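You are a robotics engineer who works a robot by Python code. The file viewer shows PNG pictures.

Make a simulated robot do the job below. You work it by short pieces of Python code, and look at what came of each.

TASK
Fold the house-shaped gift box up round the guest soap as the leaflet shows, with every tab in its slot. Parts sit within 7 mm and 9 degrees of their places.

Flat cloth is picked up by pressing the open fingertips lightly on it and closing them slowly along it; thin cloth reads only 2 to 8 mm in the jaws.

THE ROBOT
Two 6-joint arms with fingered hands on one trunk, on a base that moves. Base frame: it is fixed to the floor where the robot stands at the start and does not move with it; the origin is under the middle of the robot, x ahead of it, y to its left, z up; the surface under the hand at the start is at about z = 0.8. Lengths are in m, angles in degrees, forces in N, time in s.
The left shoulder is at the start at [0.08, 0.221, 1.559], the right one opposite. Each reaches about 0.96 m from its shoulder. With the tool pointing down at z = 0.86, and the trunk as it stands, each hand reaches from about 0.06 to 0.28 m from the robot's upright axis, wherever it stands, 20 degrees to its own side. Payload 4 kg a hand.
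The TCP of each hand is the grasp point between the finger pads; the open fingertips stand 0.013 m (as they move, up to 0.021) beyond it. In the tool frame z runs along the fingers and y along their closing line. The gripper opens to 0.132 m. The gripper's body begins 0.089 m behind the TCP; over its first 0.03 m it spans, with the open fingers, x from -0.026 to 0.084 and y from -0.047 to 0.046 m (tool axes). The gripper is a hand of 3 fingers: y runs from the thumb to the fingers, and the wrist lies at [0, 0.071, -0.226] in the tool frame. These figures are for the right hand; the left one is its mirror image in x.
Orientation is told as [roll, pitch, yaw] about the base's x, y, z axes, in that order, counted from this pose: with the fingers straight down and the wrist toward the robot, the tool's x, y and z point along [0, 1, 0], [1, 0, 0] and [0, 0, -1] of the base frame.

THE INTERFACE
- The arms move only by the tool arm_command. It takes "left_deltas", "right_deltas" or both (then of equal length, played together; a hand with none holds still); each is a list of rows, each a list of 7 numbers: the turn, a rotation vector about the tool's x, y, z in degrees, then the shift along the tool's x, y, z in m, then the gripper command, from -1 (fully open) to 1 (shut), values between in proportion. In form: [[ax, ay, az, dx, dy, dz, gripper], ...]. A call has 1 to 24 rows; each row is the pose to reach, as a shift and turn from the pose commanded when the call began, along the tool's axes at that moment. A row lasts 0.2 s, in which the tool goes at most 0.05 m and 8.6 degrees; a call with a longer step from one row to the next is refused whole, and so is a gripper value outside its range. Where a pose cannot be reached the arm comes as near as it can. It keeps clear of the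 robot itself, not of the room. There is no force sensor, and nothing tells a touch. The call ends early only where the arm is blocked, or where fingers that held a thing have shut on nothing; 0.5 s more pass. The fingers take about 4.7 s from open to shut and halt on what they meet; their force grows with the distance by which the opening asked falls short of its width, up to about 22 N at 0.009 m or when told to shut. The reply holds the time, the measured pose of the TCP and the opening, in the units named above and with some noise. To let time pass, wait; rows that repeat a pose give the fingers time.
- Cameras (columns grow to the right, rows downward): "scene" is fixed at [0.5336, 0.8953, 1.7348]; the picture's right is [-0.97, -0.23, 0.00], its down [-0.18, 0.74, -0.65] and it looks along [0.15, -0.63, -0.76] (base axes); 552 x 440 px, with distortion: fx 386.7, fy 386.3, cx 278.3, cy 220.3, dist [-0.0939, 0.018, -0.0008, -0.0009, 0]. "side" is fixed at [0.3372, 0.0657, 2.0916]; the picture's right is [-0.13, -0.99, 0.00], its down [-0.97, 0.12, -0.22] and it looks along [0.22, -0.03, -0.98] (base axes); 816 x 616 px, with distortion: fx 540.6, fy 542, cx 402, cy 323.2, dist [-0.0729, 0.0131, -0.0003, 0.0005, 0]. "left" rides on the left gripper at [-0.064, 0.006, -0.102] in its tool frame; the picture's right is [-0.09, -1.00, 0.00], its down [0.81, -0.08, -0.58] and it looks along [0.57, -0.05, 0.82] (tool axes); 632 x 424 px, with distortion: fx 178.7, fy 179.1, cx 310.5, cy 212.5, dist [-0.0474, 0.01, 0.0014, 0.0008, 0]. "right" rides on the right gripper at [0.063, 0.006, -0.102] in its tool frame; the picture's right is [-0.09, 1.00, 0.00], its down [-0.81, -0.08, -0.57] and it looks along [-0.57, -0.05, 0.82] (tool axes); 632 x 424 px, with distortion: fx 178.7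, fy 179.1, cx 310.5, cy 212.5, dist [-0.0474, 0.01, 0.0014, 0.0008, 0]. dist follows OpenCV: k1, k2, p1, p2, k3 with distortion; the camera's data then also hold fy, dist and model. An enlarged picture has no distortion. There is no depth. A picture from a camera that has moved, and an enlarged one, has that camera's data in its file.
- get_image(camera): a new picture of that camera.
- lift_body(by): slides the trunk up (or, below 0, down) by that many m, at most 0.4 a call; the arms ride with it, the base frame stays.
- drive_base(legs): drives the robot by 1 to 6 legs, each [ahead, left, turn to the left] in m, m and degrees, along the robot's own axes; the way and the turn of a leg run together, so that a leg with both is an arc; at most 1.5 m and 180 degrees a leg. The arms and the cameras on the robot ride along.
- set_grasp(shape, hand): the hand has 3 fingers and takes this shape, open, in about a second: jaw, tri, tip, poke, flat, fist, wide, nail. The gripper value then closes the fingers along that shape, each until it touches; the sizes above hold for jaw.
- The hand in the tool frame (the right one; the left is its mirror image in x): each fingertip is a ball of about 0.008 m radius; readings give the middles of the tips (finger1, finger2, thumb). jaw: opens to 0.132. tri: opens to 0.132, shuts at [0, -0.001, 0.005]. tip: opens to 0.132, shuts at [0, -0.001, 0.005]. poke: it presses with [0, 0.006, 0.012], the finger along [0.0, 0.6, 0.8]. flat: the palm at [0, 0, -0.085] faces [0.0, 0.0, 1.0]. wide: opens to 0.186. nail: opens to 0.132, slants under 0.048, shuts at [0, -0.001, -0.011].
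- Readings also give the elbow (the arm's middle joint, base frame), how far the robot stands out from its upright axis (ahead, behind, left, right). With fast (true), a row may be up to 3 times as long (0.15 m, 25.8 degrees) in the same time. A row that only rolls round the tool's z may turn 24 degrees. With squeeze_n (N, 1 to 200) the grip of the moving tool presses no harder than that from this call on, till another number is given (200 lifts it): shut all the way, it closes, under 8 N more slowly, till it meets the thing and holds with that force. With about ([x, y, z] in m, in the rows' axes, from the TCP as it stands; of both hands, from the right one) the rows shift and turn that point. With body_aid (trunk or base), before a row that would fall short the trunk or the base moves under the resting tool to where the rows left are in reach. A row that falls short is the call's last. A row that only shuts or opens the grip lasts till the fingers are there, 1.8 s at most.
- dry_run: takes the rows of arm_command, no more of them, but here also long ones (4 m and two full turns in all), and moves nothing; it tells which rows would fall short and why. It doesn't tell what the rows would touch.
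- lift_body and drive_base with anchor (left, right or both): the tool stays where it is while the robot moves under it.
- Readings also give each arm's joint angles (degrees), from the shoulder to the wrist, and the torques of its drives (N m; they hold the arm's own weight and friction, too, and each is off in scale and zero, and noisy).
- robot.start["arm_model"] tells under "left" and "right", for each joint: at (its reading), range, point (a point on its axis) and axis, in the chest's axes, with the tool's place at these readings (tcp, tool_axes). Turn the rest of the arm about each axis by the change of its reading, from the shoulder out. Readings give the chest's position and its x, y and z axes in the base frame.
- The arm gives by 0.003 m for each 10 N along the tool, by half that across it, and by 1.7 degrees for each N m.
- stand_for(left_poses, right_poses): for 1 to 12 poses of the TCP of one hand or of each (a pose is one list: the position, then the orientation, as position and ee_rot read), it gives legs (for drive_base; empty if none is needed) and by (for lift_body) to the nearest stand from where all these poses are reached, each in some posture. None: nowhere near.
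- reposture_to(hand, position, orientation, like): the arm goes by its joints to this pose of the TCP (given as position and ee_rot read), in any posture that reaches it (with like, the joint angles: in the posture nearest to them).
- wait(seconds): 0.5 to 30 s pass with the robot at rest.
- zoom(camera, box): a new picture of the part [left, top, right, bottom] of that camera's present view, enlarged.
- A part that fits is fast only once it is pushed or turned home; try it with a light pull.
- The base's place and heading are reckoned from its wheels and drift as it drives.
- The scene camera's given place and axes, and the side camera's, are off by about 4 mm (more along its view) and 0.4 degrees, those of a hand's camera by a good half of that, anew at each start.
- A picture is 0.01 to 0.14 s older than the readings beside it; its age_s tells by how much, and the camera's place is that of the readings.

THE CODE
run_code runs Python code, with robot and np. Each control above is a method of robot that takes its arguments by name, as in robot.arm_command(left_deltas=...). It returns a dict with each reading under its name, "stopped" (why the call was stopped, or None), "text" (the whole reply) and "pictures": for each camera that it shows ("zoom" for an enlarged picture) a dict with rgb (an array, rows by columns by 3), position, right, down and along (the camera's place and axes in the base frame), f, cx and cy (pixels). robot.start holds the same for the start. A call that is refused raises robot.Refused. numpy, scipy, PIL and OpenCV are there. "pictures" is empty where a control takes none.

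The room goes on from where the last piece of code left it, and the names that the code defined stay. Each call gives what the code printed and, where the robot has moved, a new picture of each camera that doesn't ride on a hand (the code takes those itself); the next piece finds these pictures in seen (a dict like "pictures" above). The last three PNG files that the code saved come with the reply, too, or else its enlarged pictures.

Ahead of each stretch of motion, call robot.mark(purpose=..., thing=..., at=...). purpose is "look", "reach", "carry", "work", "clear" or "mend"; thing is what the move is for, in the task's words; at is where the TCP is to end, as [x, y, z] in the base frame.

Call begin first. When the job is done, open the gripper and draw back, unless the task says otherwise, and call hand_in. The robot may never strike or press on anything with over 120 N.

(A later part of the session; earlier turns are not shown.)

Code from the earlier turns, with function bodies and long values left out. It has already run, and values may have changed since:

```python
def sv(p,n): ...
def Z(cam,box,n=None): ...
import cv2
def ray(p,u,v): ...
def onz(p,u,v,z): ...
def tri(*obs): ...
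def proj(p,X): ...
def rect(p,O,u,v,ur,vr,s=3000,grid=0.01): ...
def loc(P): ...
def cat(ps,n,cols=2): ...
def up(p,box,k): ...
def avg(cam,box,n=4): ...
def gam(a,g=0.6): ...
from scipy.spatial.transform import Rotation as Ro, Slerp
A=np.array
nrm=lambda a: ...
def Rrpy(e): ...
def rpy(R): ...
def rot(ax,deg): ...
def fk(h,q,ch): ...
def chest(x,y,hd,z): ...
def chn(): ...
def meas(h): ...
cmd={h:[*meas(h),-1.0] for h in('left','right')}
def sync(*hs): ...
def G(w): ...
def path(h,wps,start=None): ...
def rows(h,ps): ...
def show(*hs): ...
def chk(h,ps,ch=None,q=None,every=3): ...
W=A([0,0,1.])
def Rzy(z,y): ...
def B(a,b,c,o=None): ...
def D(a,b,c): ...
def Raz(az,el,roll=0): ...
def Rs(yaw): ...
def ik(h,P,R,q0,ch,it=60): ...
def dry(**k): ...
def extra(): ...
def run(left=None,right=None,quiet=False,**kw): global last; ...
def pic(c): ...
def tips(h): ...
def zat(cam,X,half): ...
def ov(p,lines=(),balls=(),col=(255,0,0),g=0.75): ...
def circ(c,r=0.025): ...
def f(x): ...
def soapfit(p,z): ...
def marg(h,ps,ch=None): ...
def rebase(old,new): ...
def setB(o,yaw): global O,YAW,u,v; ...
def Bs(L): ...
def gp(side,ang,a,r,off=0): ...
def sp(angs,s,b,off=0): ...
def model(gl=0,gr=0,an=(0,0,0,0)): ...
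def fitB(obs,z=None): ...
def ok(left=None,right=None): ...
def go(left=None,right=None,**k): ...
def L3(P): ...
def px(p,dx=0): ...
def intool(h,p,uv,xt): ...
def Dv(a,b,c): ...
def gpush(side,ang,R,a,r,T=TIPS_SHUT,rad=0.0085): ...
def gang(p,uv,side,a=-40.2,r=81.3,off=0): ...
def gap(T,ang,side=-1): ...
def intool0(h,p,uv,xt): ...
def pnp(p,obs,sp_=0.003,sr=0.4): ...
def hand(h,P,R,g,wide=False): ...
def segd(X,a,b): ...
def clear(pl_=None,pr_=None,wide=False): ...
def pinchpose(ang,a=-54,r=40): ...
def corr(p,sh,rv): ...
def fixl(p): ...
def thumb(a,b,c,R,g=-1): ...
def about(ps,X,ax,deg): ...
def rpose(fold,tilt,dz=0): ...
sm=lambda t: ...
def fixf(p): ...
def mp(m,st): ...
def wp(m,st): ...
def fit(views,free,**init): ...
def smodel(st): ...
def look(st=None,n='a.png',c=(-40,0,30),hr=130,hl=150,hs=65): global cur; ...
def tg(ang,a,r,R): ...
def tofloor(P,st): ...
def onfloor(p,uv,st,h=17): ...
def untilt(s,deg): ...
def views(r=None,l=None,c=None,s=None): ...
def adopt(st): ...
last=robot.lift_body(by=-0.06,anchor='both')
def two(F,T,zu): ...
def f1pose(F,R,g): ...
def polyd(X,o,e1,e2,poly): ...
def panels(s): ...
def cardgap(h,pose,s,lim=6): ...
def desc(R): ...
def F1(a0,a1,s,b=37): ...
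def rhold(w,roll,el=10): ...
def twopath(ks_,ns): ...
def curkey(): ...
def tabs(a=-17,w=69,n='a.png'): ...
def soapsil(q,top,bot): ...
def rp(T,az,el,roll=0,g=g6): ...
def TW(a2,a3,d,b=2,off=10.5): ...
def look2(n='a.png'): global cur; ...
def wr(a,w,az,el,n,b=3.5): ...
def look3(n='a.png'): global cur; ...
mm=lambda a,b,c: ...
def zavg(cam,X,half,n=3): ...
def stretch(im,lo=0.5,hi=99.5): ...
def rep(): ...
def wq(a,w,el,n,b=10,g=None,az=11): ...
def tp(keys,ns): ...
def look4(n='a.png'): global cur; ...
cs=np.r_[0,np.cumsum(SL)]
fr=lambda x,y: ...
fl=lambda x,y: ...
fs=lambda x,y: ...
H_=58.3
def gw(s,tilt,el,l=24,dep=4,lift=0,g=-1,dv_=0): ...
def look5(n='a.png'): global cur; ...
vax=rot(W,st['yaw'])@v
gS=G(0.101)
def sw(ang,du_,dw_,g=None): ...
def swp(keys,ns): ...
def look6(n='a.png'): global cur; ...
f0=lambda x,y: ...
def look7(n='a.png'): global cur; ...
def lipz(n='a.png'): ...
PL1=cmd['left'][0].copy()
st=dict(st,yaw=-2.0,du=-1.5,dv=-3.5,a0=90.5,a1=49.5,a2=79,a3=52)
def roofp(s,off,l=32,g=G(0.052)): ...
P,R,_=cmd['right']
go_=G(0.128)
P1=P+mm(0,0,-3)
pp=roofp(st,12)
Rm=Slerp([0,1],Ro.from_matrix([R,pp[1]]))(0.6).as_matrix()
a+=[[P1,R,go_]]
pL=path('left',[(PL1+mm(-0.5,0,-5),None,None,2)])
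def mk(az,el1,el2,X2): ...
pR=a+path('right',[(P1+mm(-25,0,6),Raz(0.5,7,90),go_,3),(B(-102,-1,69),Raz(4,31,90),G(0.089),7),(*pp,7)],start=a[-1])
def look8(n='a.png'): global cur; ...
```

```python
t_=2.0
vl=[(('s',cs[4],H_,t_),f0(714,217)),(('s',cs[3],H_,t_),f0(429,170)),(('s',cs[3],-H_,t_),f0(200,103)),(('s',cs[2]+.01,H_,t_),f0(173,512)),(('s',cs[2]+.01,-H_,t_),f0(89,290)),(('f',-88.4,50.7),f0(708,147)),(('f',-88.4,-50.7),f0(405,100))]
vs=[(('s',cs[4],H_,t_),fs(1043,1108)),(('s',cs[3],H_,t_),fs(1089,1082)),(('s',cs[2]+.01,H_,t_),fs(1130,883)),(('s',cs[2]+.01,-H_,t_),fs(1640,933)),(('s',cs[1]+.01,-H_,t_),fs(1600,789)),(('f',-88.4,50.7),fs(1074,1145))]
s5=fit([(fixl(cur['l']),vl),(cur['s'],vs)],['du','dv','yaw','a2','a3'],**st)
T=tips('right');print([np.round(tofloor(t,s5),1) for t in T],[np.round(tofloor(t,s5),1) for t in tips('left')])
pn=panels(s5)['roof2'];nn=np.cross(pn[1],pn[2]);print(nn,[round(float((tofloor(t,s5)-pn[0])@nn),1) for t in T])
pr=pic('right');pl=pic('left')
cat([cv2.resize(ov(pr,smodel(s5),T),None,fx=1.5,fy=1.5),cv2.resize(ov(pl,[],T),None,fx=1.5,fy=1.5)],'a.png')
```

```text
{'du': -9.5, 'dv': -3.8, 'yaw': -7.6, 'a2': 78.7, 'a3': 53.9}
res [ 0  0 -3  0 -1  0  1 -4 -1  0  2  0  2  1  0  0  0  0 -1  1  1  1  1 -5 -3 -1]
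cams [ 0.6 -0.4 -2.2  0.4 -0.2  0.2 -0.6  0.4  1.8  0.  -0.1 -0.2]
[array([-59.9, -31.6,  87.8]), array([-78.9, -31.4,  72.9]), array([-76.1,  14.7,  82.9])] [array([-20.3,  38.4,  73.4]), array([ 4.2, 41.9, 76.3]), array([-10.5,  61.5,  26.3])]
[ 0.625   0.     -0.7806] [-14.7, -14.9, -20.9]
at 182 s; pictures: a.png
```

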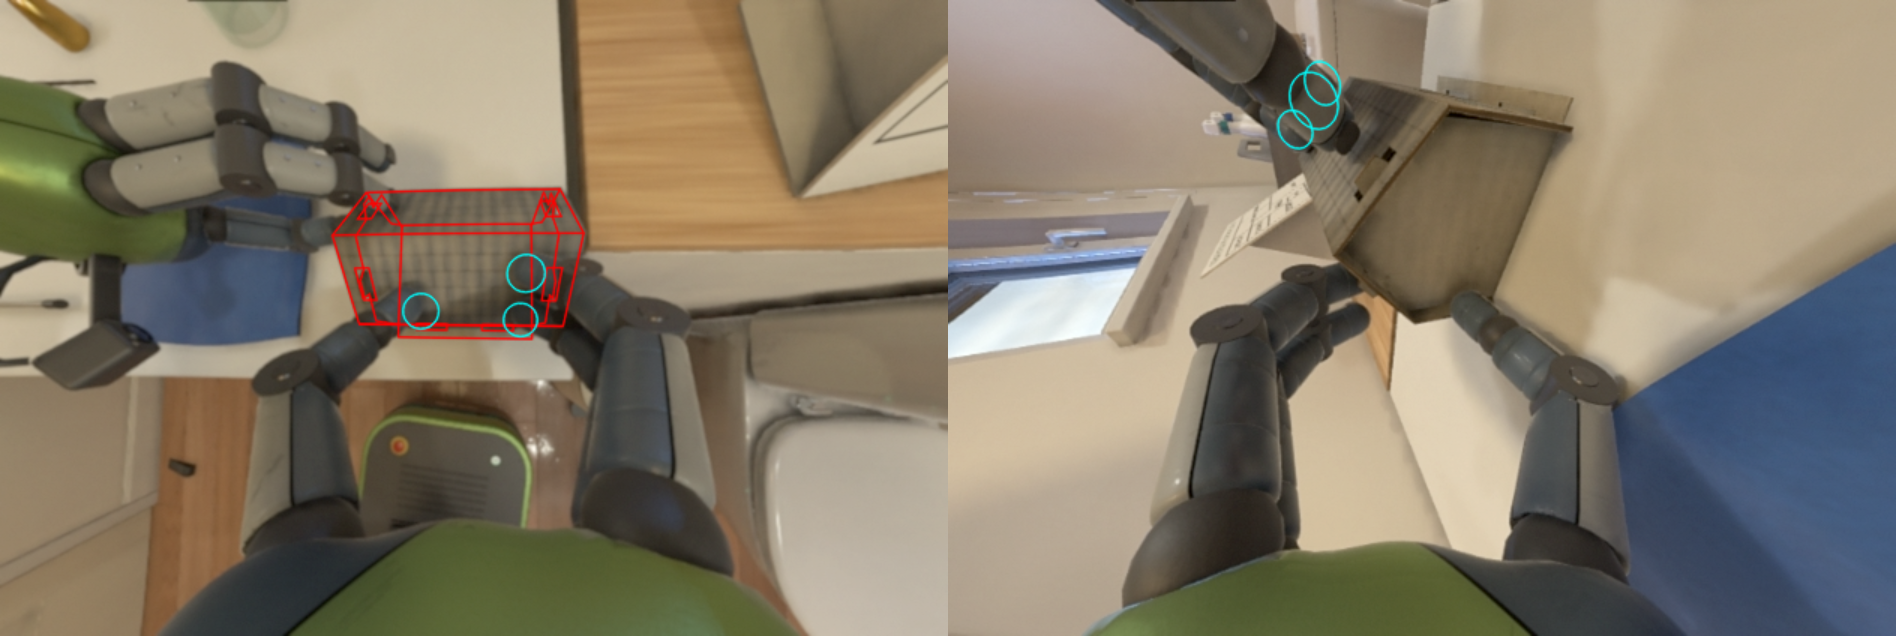

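```python
r_=robot.get_image(camera='right');print([k for k in r_ if k!='pictures'][:12])
if 'right_fingertips' in r_: last=r_
else: last=robot.wait(seconds=0.5)
show()
st=s5;T=tips('right');rep();print([round(float((tofloor(t,s5)-pn[0])@nn),1) for t in T])
pr=zat('right',B(-65,0,60),150);pl=zat('left',B(-70,30,70),120)
cat([cv2.resize(ov(pr,[],T),None,fx=1.5,fy=1.5),cv2.resize(ov(fixl(pl),[],T),None,fx=1.5,fy=1.5)],'a.png')
```

```text
['stopped', 'text', 'taken']
left [ 0.5673 -0.2623  0.8539] [5.2, -66.2, -100.2] w 0.0347 err mm [-1.4  2.   2.3] deg [-0.  -0.2 -0.4] 
   q [-3.8, 5.9, 0.0, 88.1, 24.4, -83.7, -72.5] tq [-4.1, 6.37, -1.76, 4.56, -0.49, -0.18, 0.02] 
   tips [[-0.0118, 0.0258, 0.005], [0.0128, 0.0262, 0.0041], [0.0006, -0.0271, 0.0051]]
right [ 0.4919 -0.3072  0.8814] [38.9, -0.4, -98.6] w 0.0516 err mm [-0.5  0.2 -1.4] deg [ 0.2  0.1 -0.2] 
   q [-15.2, -12.3, 0.0, 115.5, 40.8, -68.1, 75.8] tq [1.38, 3.99, -1.66, 10.95, 0.39, 0.4, -0.21] 
   tips [[0.0116, 0.0341, 0.0056], [-0.0118, 0.0336, 0.0048], [-0.0002, -0.0347, 0.0039]]
t 183.0 chest [0.0445, -0.0936, 1.391] base [0.0402, -0.0965, -19.9] stopped None
[array([-58.6, -39.3,  85.9]), array([-77.3, -40.5,  71.8]), array([-74.8,  28.3,  79.3])] [array([-21.7,  38.3,  76.4]), array([ 2.6, 42.4, 78. ]), array([-10.6,  61.2,  28.4])]
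[-12.3, -13.0, -17.3]
at 183 s; pictures: scene, side, a.png
```

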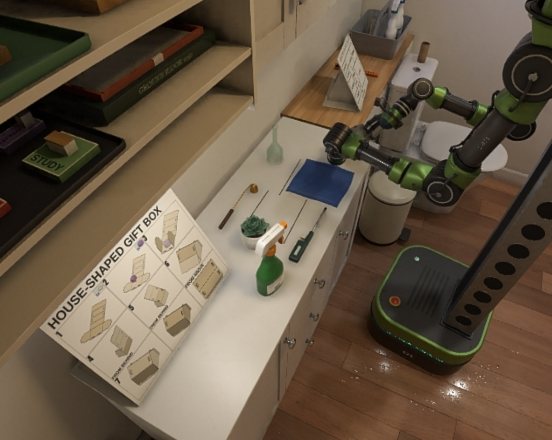

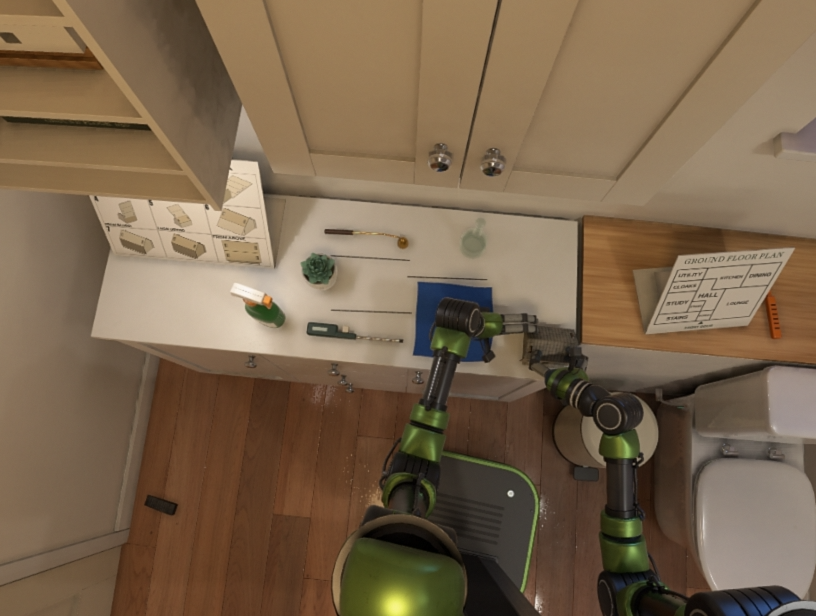

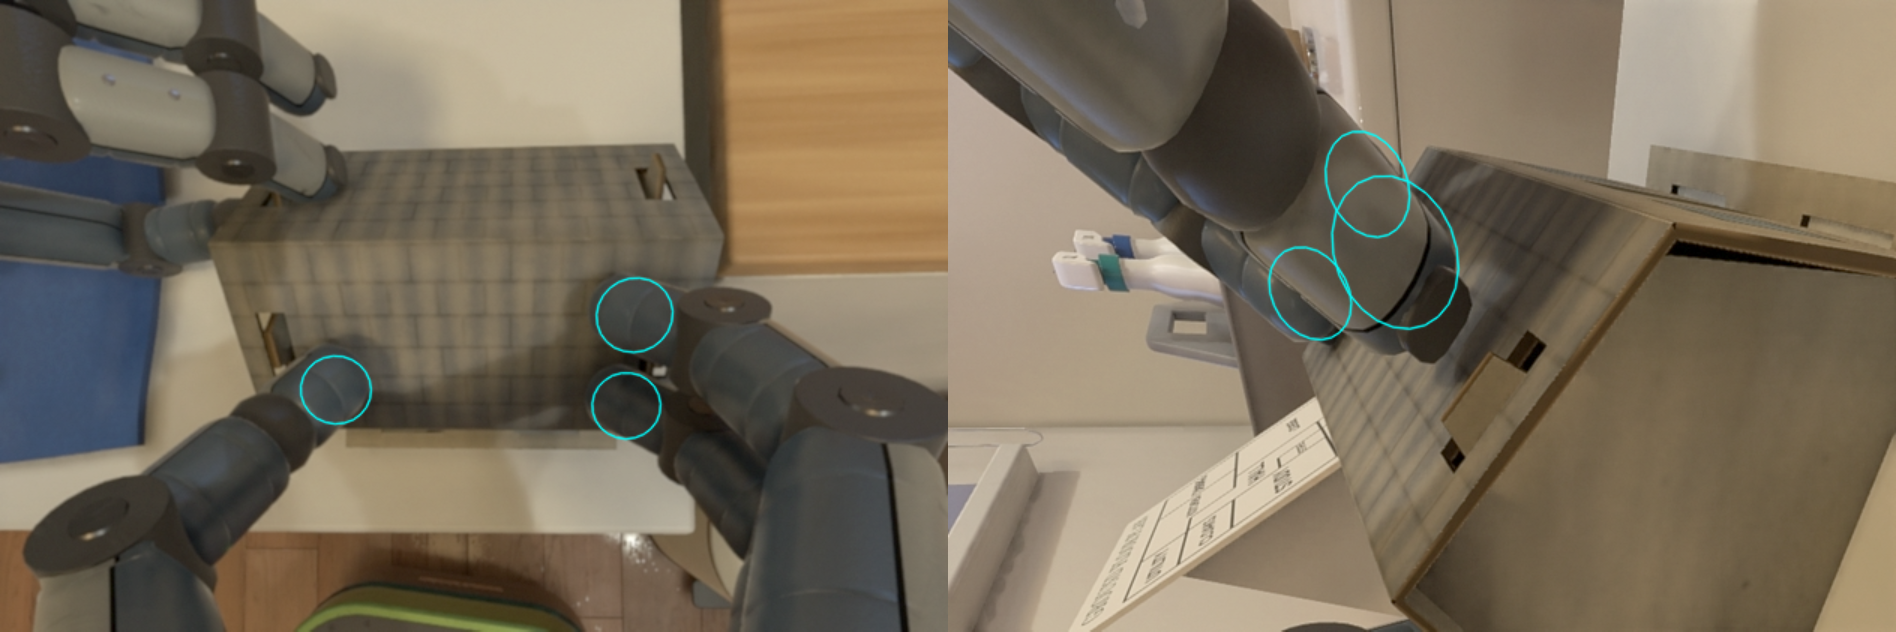

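```python
pc=roofp(st,0,l=32);pc[1]=Raz(st['yaw'],51,90)
pe=[pc[0]+rot(W,st['yaw'])@mm(4,0,-7.5),pc[1],pc[2]]
pR=path('right',[(*pc,3),(*pe,4)])
robot.mark(purpose='work',thing='gift box front roof',at=[float(x) for x in pe[0]])
go(right=pR)
rep();show('left');look8()
```

```text
right min [-18. -13.   0. 112.  37. -66.  77.] max [-16. -12.   0. 115.  40. -61.  81.] step 2.0 err 0.0000
right [ 0.4925 -0.3018  0.8777] [39.5, -0.1, -103.8] w 0.0528 err mm [-4.5 -0.1 11.5] deg [-0.2 -0.5 -0.3] 
   q [-18.7, -12.9, 0.0, 114.8, 36.5, -61.4, 81.7] tq [0.8, 0.0, -1.56, -5.47, -0.38, -0.47, 0.31] 
   tips [[0.0116, 0.0341, 0.0056], [-0.0118, 0.0349, 0.0054], [0.0, -0.0348, 0.0049]]
t 185.1 chest [0.0404, -0.0946, 1.3925] base [0.0401, -0.0966, -19.9] stopped None
Traceback (most recent call last):
  File "code127", line 5, in <module>
    go(right=pR)
    ~~^^^^^^^^^^
  File "code30", line 11, in go
    assert ok(left,right); run(left,right,**k)
                           ~~~^^^^^^^^^^^^^^^^
  File "code18", line 19, in run
    show(*ps); raise RuntimeError(str((i,last['stopped'],ex)))
               ^^^^^^^^^^^^^^^^^^^^^^^^^^^^^^^^^^^^^^^^^^^^^^^
RuntimeError: (0, None, {})
at 185 s; pictures: scene, side
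```

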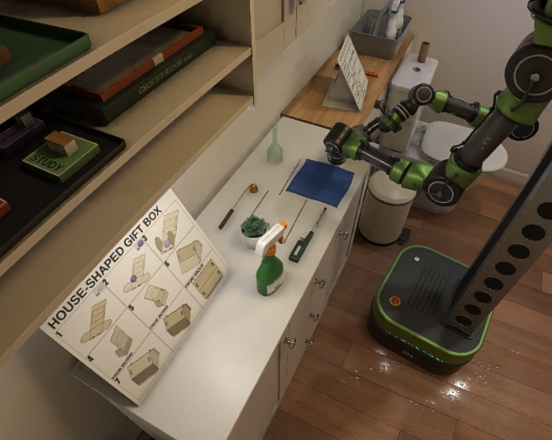

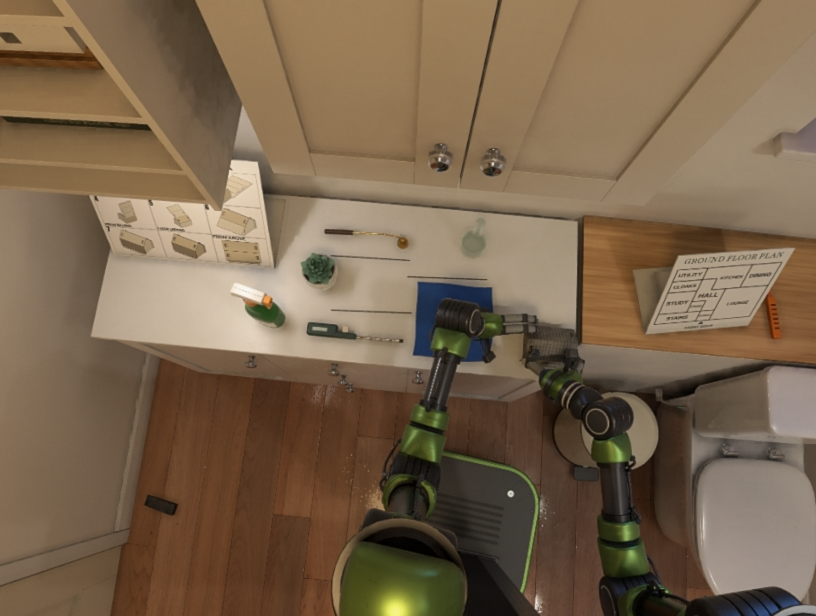

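```python
rep();show('left');look8()
```

```text
[array([-62.4, -35.2,  82.1]), array([-80.6, -35.9,  67.4]), array([-71.5,  33.8,  75.2])] [array([-20.6,  38.9,  74.1]), array([ 3.6, 43.1, 75.8]), array([-10.2,  63.2,  26. ])]
left [ 0.5685 -0.2619  0.8516] [5.6, -66.3, -100.3] w 0.0388 err mm [-0.2  2.4  0. ] deg [-0.2 -0.4 -0.1] 
   q [-3.8, 6.1, 0.0, 87.8, 24.4, -83.5, -72.4] tq [-5.46, 5.53, -1.83, 4.83, 0.14, -1.03, -0.41] 
   tips [[-0.0118, 0.0258, 0.005], [0.0128, 0.0262, 0.0041], [0.0001, -0.0277, 0.0038]]
t 185.1 chest [0.0404, -0.0946, 1.3925] base [0.0401, -0.0966, -19.9] stopped None
at 185 s; pictures: a.png
```

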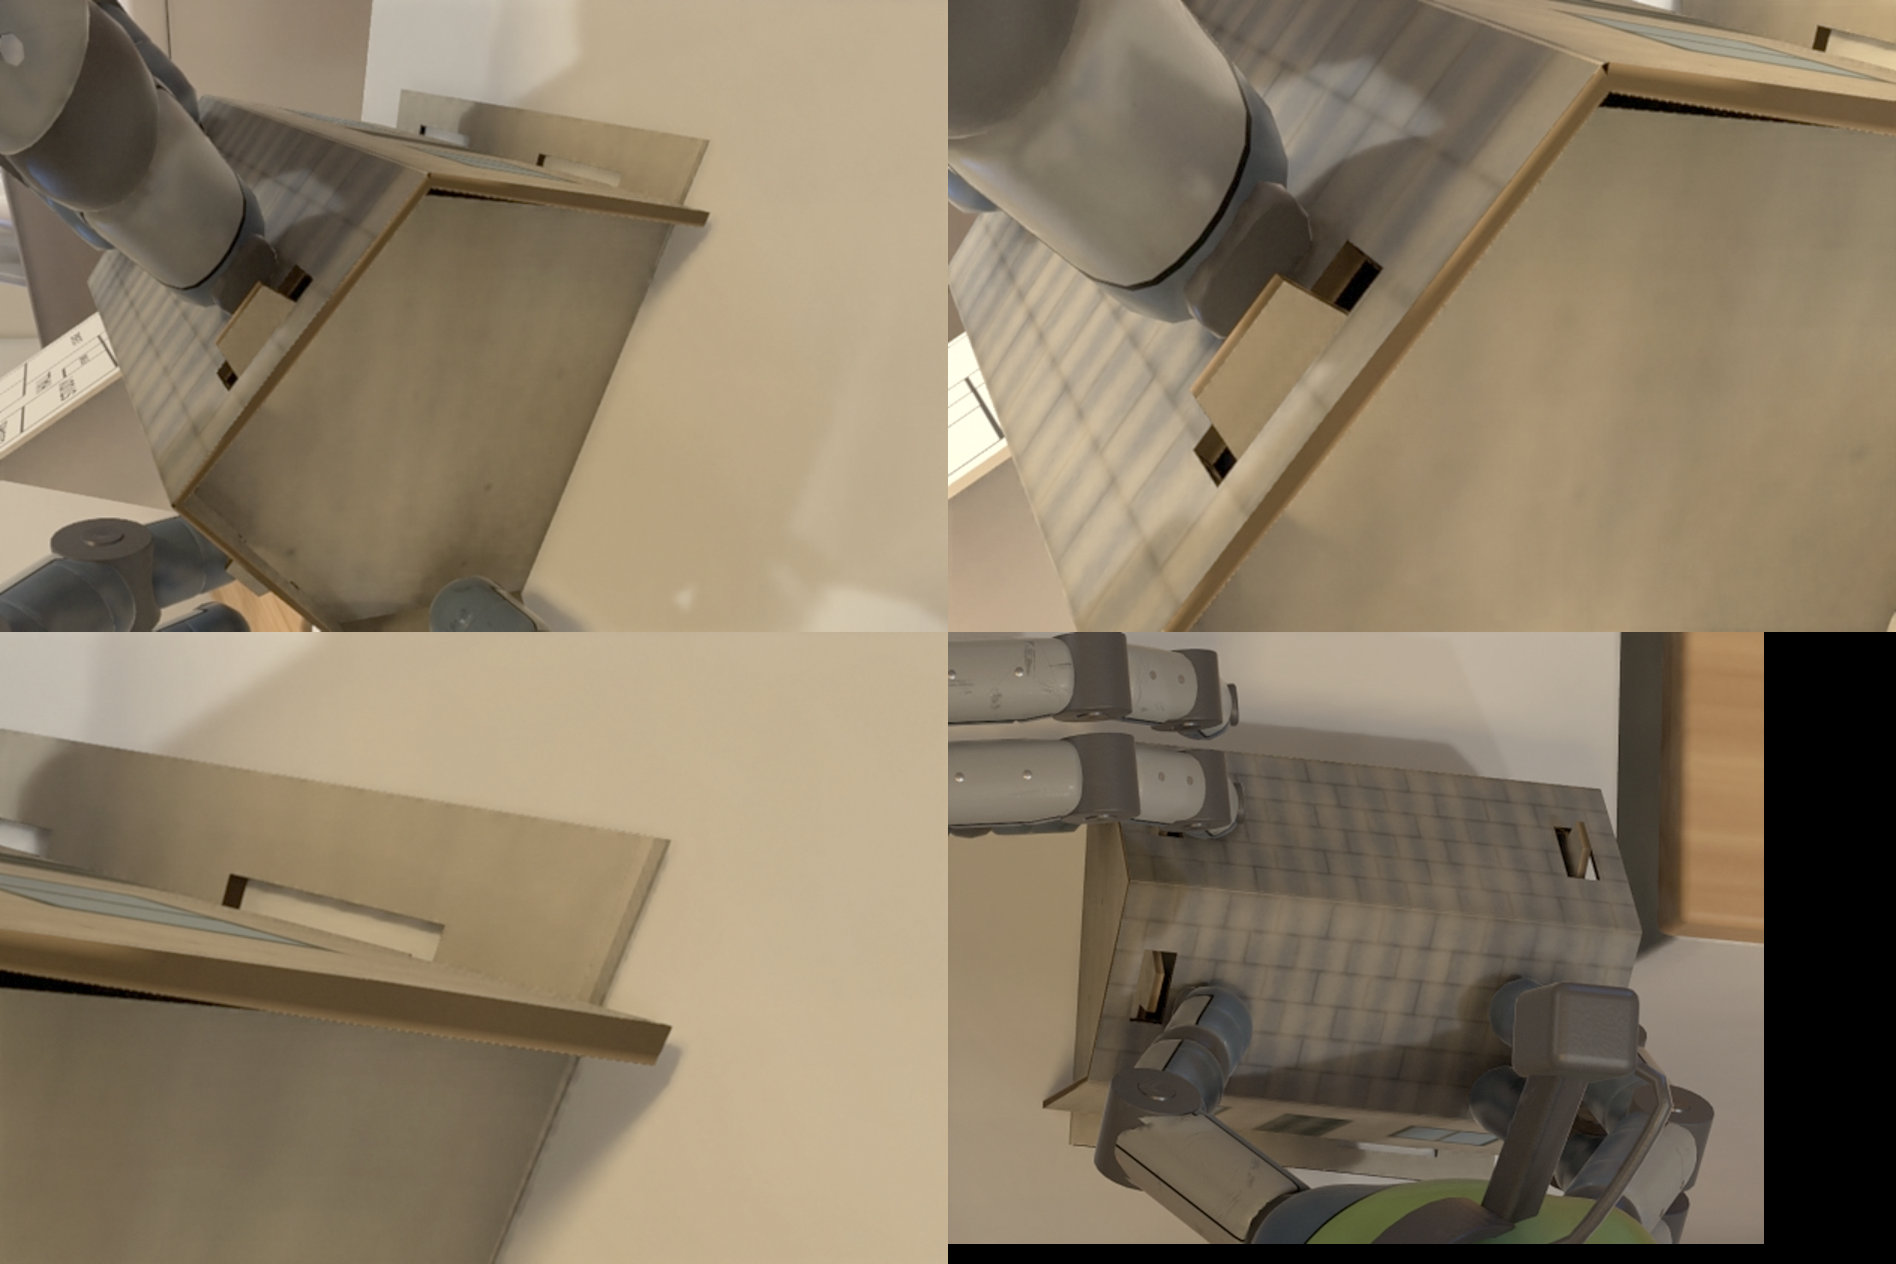

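```python
Xr=wp(('gr',-17,70),st);Xl=wp(('gl',-17,70),st)
q1=zat('right',Xr,26);q2=zat('right',Xl,26);q3=zat('left',Xl+mm(-5,5,0),70);q4=fixf(zat('side',Xr,10))
cat([cv2.resize(gam(p['rgb'],.6),None,fx=1.5,fy=1.5,interpolation=cv2.INTER_CUBIC) for p in(q1,q2,q3)]+[gam(q4['rgb'],.6)],'a.png')
```

```text
at 185 s; pictures: a.png
```

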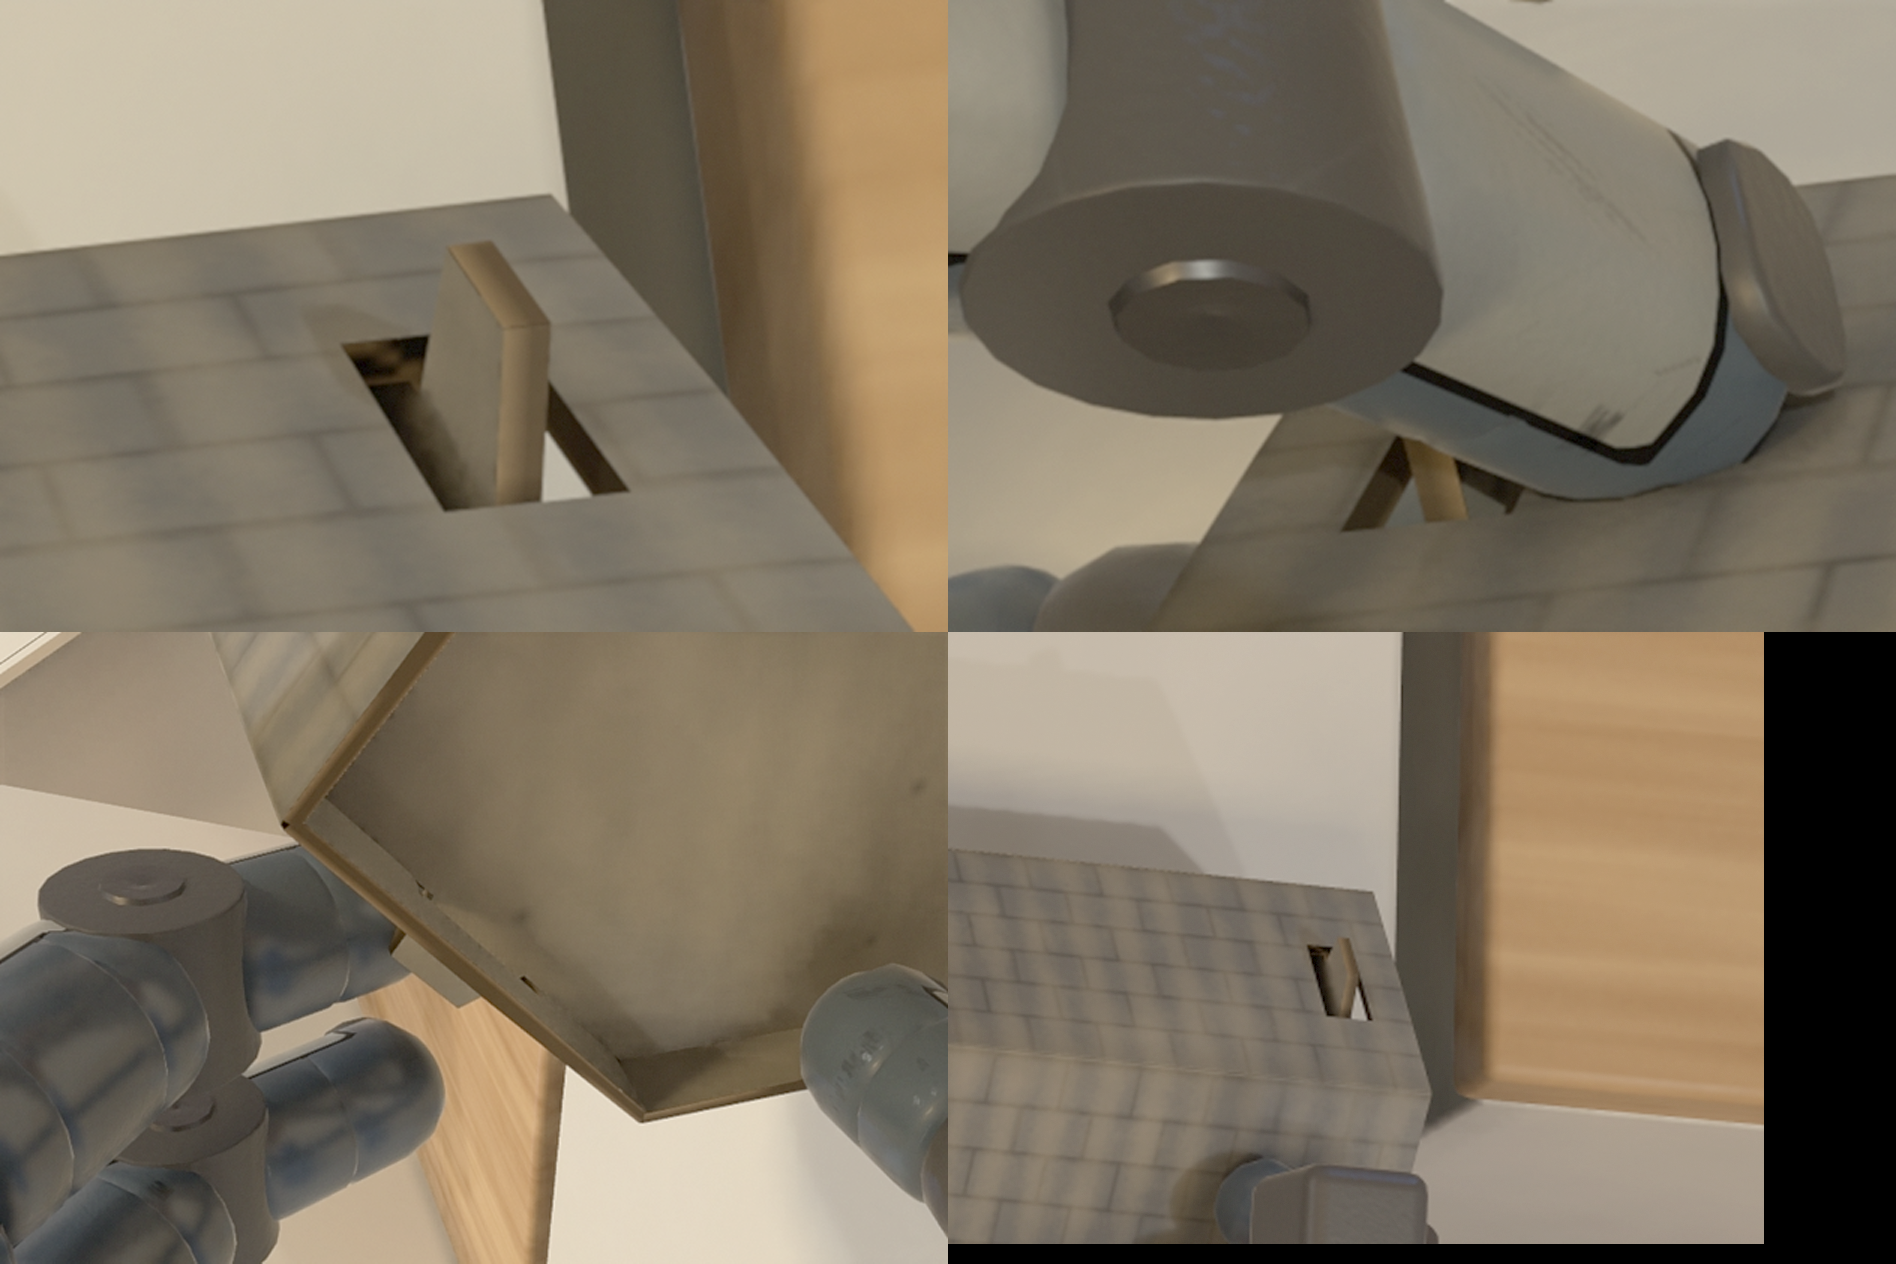

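```python
PLc,RLc,gL=cmd['left'];PRc,RRc,gR=cmd['right'];Qy=rot(W,st['yaw'])
pL=path('left',[(PLc+Qy@mm(0,3,14),RLc,gL,3),(PLc+Qy@mm(-3,32,30),RLc,gL,3),(PLc+Qy@mm(-70,100,135),RLc,-1,12)])
pR=path('right',[(PRc+Qy@mm(-4,0,9),RRc,gR,3),(PRc+Qy@mm(-18,0,36),RRc,gR,3),(B(-135,-45,175),Raz(12,51,90),-1,12)])
clear(pL,pR)
for i in range(8): print(i,cardgap('left',pL[i],st,4),cardgap('right',pR[i],st,4))
print(ok(pL,pR))
```

```text
{'left table': (18.9, 'th2', 0), 'left flask': (166.1, 'flange', 0), 'right table': (47.6, 'f20', 0), 'right flask': (266.6, 'th0', 0), 'sign': (196.6, 'f10', 17), 'hands': (33.7, 'f10/th0', 0)}
0 {'back:th0': 2, 'roof1:f10': -5, 'gl:th0': -2} {'roof2:th0': -6, 'roof2:f10': -1, 'roof2:f20': 0, 'front:f20': 0, 'gl:th0': 2}
1 {'back:th0': 2, 'roof1:f10': -1, 'gl:th0': -1} {'roof2:th0': -2, 'roof2:f10': 2, 'roof2:f20': 3, 'front:f20': 3, 'gl:th0': 2}
2 {'back:th0': 2, 'roof1:f10': 3, 'gl:th0': 1} {'roof2:th0': 2, 'gl:th0': 4}
3 {} {}
4 {} {}
5 {} {}
6 {} {}
7 {} {}
left min [  -4.   -1.    0.   87.   24. -111.  -76.] max [ 10.   7.   0. 118.  28. -84. -72.] step 3.0 err 0.0002
right min [ -19.  -14.    0.  112.   35. -100.   68.] max [  1. -11.   0. 130.  54. -61.  85.] step 3.0 err 0.0002
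True
at 185 s; pictures: scene, side
```

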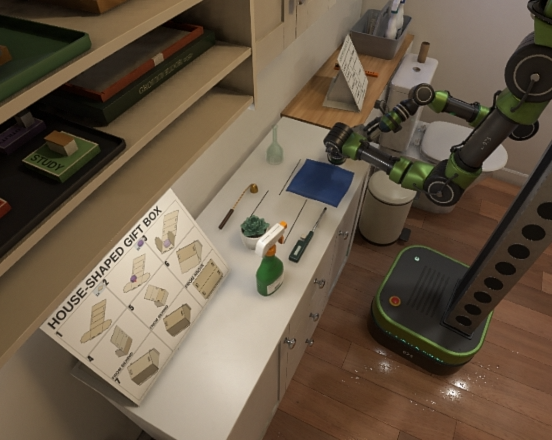

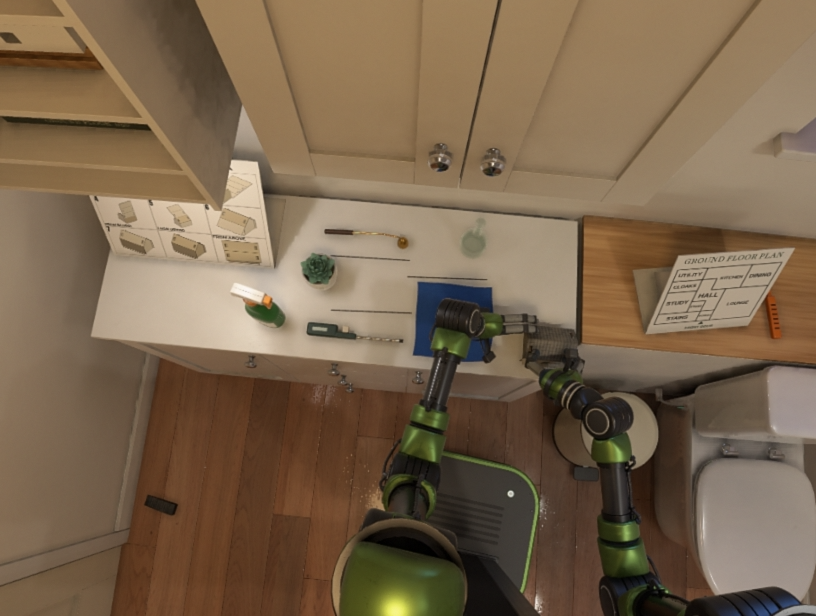

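```python
pL=path('left',[(PLc+Qy@mm(0,3,11),RLc,gL-0.22,3),(PLc+Qy@mm(-3,32,28),RLc,gL-0.46,3),(PLc+Qy@mm(-60,105,112),RLc,-1,12)])
clear(pL,pR)
for i in range(6): print(i,cardgap('left',pL[i],st,4))
robot.mark(purpose='clear',thing='gift box',at=[float(x) for x in pR[-1][0]])
go(left=pL,right=pR)
Xc=wp(('f',-42,0),st)+0.04*W
cur=dict(l=zat('left',Xc,75),r=zat('right',Xc,70),s=fixf(zat('side',Xc,38)),c=fixf(zat('scene',Xc,26)))
cat([cv2.resize(gam(cur[k]['rgb'],.7),None,fx=1.5,fy=1.5) for k in('l','r','c')]+[gam(cur['s']['rgb'],.7)],'a.png')
```

```text
{'left table': (16.7, 'th1', 0), 'left flask': (165.6, 'flange', 0), 'right table': (47.6, 'f20', 0), 'right flask': (266.6, 'th0', 0), 'sign': (196.6, 'f10', 17), 'hands': (34.0, 'f10/th0', 0)}
0 {'back:th0': 2, 'roof1:f10': -4, 'gl:th0': -1}
1 {'back:th0': 2, 'roof1:f10': 0, 'gl:th0': 1}
2 {'back:th0': 3, 'gl:th0': 4}
3 {}
4 {}
5 {}
left min [  -4.   -1.    0.   86.   24. -108.  -77.] max [ 11.   7.   0. 114.  27. -84. -72.] step 2.0 err 0.0001
right min [ -19.  -14.    0.  112.   35. -100.   68.] max [  1. -11.   0. 130.  54. -61.  85.] step 3.0 err 0.0002
left [ 0.534  -0.1477  0.9625] [5.3, -66.0, -100.1] w 0.1314 err mm [-1.   0.5 -1.1] deg [ 0.1 -0.3 -0.2] 
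   q [11.0, -1.9, 0.0, 115.7, 27.3, -107.6, -76.9] tq [-2.76, 6.98, -2.08, 7.14, 0.51, 0.21, 0.15] 
   tips [[-0.012, 0.0734, 0.0052], [0.0126, 0.0732, 0.0048], [0.0, -0.0751, 0.0044]]
right [ 0.4381 -0.3452  0.975 ] [39.1, 0.4, -84.4] w 0.1314 err mm [ 1.7  1.  -1.5] deg [ 0.4 -0.1 -0.4] 
   q [1.4, -11.8, 0.0, 130.9, 53.8, -99.8, 67.7] tq [1.04, 4.2, -1.45, 9.23, 0.71, 0.35, -0.16] 
   tips [[0.0117, 0.0741, 0.0048], [-0.012, 0.0744, 0.0048], [0.0001, -0.075, 0.0043]]
t 189.3 chest [0.0455, -0.0953, 1.3908] base [0.0401, -0.0966, -19.9] stopped None
at 189 s; pictures: scene, side, a.png
```

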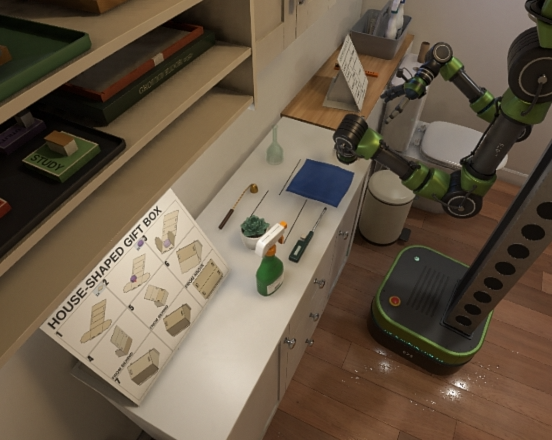

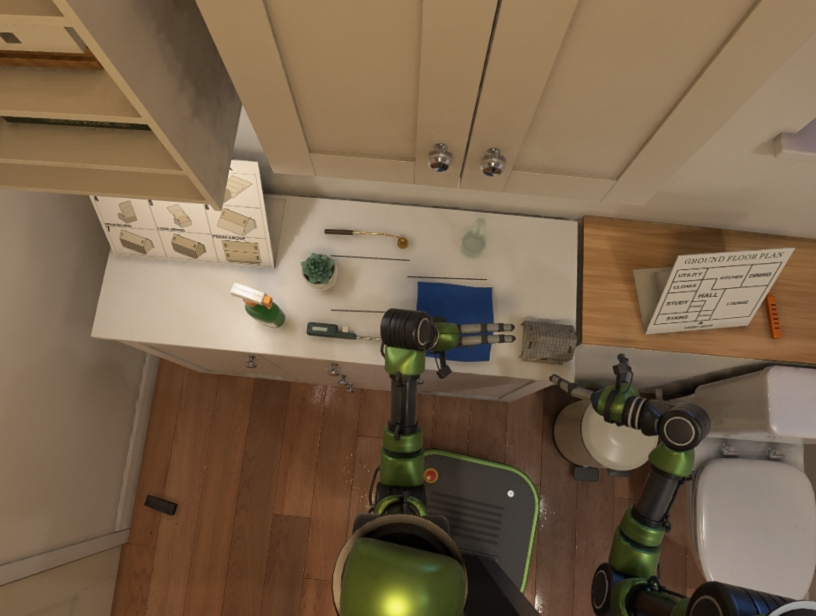

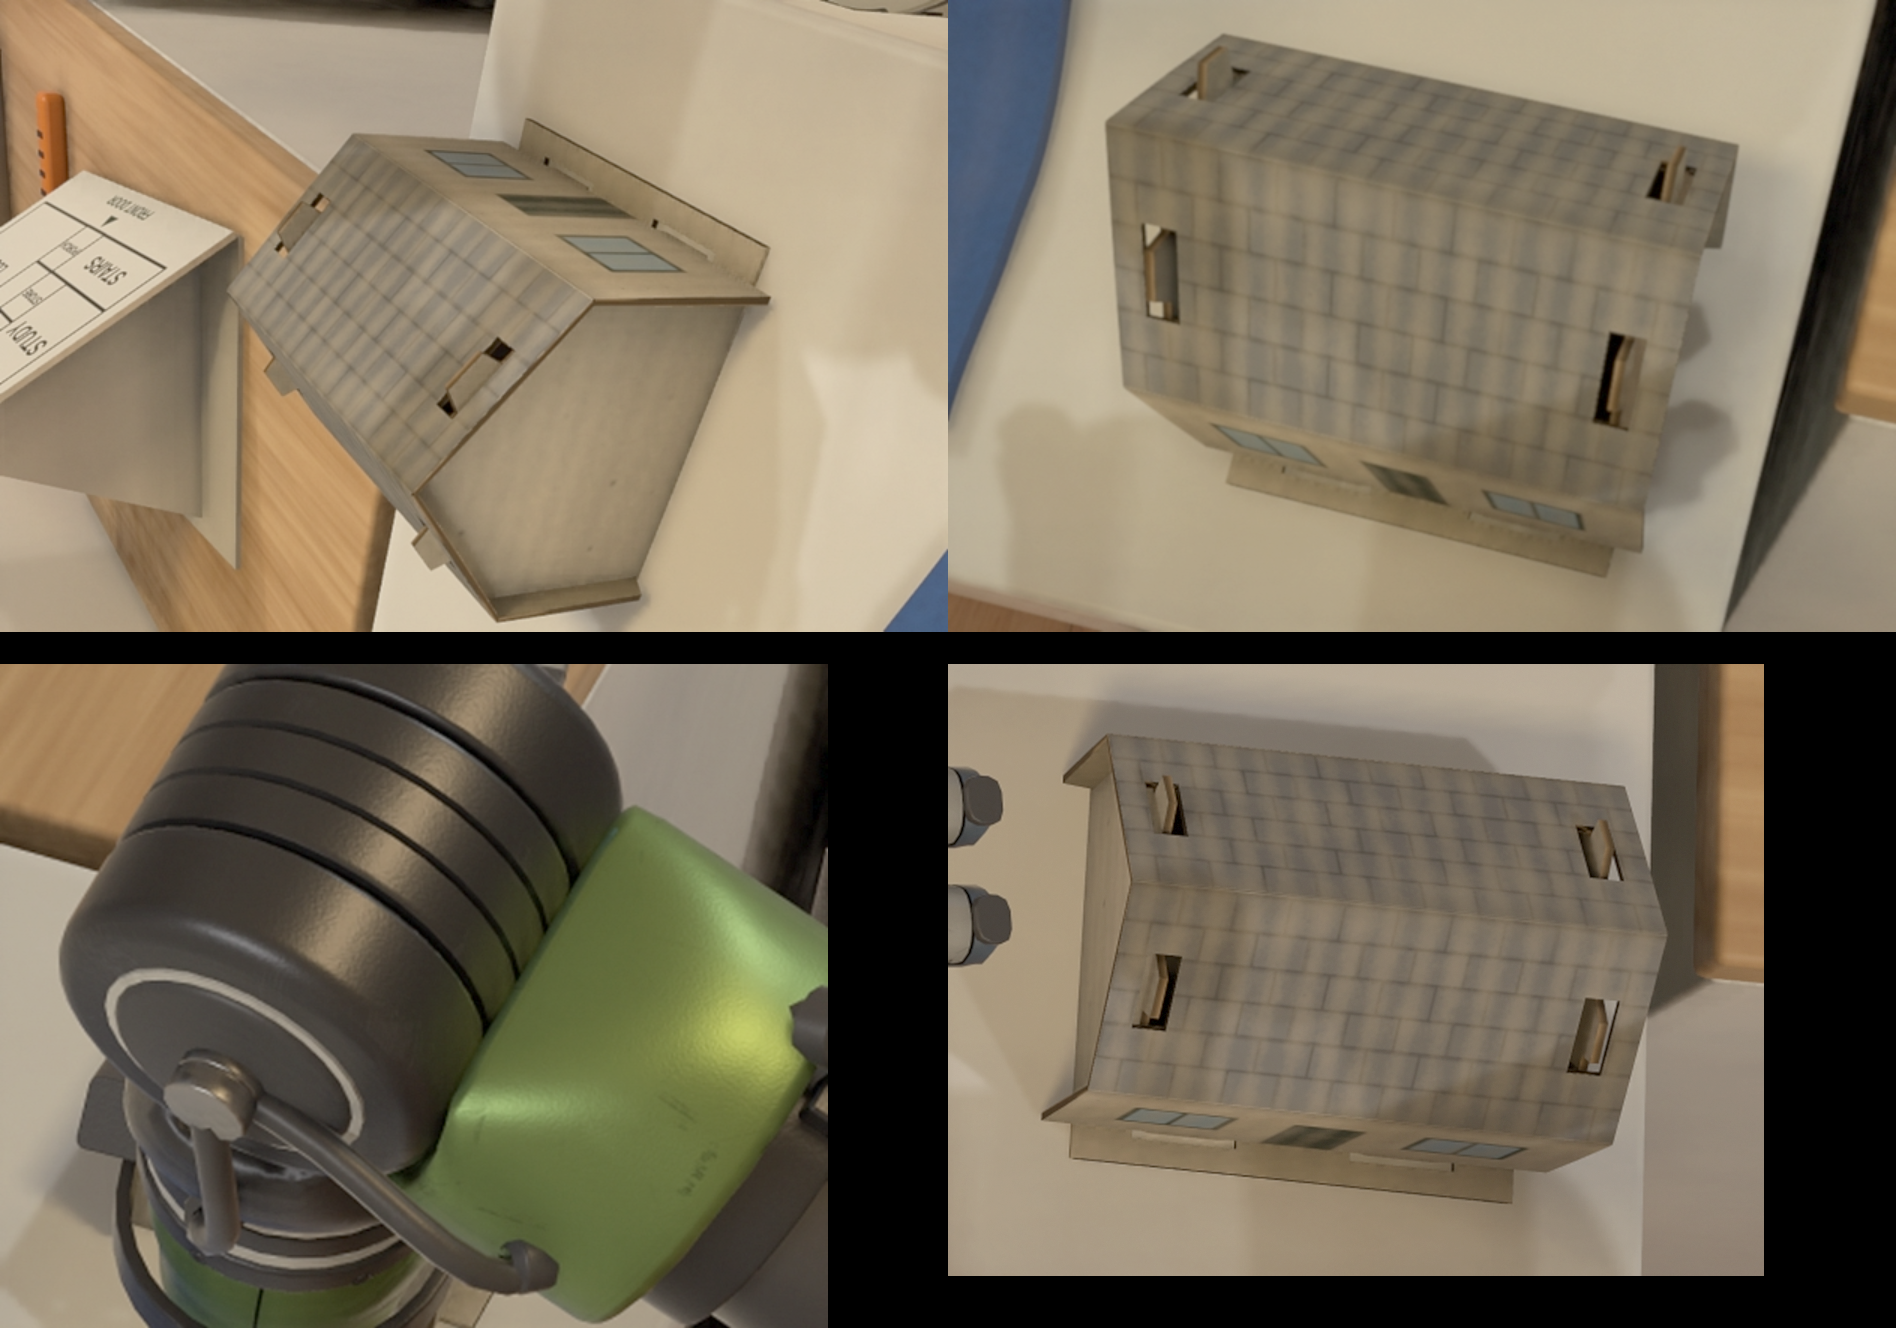

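```python
before=cur['s']['rgb'].astype(float)
last=robot.wait(seconds=3)
s_=fixf(zat('side',Xc,38))
g1=cv2.cvtColor(before.astype(np.uint8),cv2.COLOR_RGB2GRAY).astype(np.float32);g2=cv2.cvtColor(s_['rgb'],cv2.COLOR_RGB2GRAY).astype(np.float32)
for nme,sl in dict(wall=np.s_[430:540,120:660],roof2=np.s_[280:420,170:690],roof1=np.s_[100:230,180:700]).items(): print(nme,np.round(cv2.phaseCorrelate(g1[sl].copy(),g2[sl].copy())[0],2))
fs2=lambda x,y:(x-948,y-664)
vl=[(('s',cs[4],H_,t_),f0(771,297)),(('s',cs[4],-H_,t_),f0(503,141)),(('s',cs[3],H_,t_),f0(593,300)),(('s',cs[3],-H_,t_),f0(354,133)),(('s',cs[2]+.01,H_,t_),f0(412,494)),(('s',cs[2]+.01,-H_,t_),f0(227,292)),(('s',cs[1],H_,t_),f0(498,622)),(('s',3.7,H_,t_),f0(638,600)),(('f',-88.4,50.7),f0(767,246)),(('f',-88.4,-50.7),f0(527,119))]
vr=[(('s',cs[4],-H_,t_),fl(1642,552)),(('s',cs[3],H_,t_),fl(1123,385)),(('s',cs[3],-H_,t_),fl(1644,515)),(('s',cs[2]+.01,H_,t_),fl(1105,124)),(('s',cs[2]+.01,-H_,t_),fl(1704,250)),(('s',cs[1]+.01,H_,t_),fl(1223,33)),(('s',cs[1]+.01,-H_,t_),fl(1738,146)),(('f',-88.4,50.7),fl(1227,481)),(('f',-88.4,-50.7),fl(1605,575))]
vs=[(('s',cs[4],H_,t_),fs2(1041,1120)),(('s',cs[4],-H_,t_),fs2(1548,1171)),(('s',cs[3],H_,t_),fs2(1088,1089)),(('s',cs[3],-H_,t_),fs2(1613,1144)),(('s',cs[2]+.01,H_,t_),fs2(1131,882)),(('s',cs[2]+.01,-H_,t_),fs2(1667,935)),(('s',cs[1]+.01,H_,t_),fs2(1108,734)),(('s',cs[1]+.01,-H_,t_),fs2(1624,786)),(('s',3.7,H_,t_),fs2(1063,776)),(('f',-88.4,50.7),fs2(1073,1158)),(('f',-88.4,-50.7),fs2(1510,1202))]
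sF=fit([(cur['r'],vr),(fixl(cur['l']),vl),(cur['s'],vs)],['du','dv','dw','yaw','a0','a1','a2','a3'],**st)
print('front wall off vertical',sum(sF[k] for k in('a0','a1','a2','a3'))-270,np.round(mp(('s',205.6,0,1),sF),1))
z1=zat('left',wp(('f',-82,25),sF),22);z2=zat('left',wp(('f',-82,-25),sF),22)
cat([cv2.resize(stretch(z1['rgb']),(816,547)),cv2.resize(stretch(z2['rgb']),(816,547)),robot.start['pictures']['side']['rgb'],pic('side')['rgb']],'a.png')
```

```text
wall [0.01 0.  ]
roof2 [ 0.   -0.02]
roof1 [-0.    0.51]
{'du': -0.2, 'dv': -3.6, 'dw': -3.6, 'yaw': -7.6, 'a0': 91.4, 'a1': 47.6, 'a2': 80.7, 'a3': 52.6}
res [ 0  0  0 -1  0 -4  0  0 -2  5  1  0  1 -2  1  2  0  1  0  0  0  1 -3  0 -3  1  0 -3 -1 -3  1  0  1  0  1  1  1  0  0  0 -2  0  1  0  1 -2  1  3  0
  3 -1  0  0 -1 -1 -4 -2  0  0  0]
cams [ 0.6  1.1  0.4 -0.   0.  -0.4  0.4 -0.1 -1.5  0.3 -0.1  0.4 -1.2 -0.9  0.8 -0.  -0.1 -0.1]
front wall off vertical 2.326902004443639 [-79.5   0.   -0.2]
at 192 s; pictures: scene, side, a.png
```

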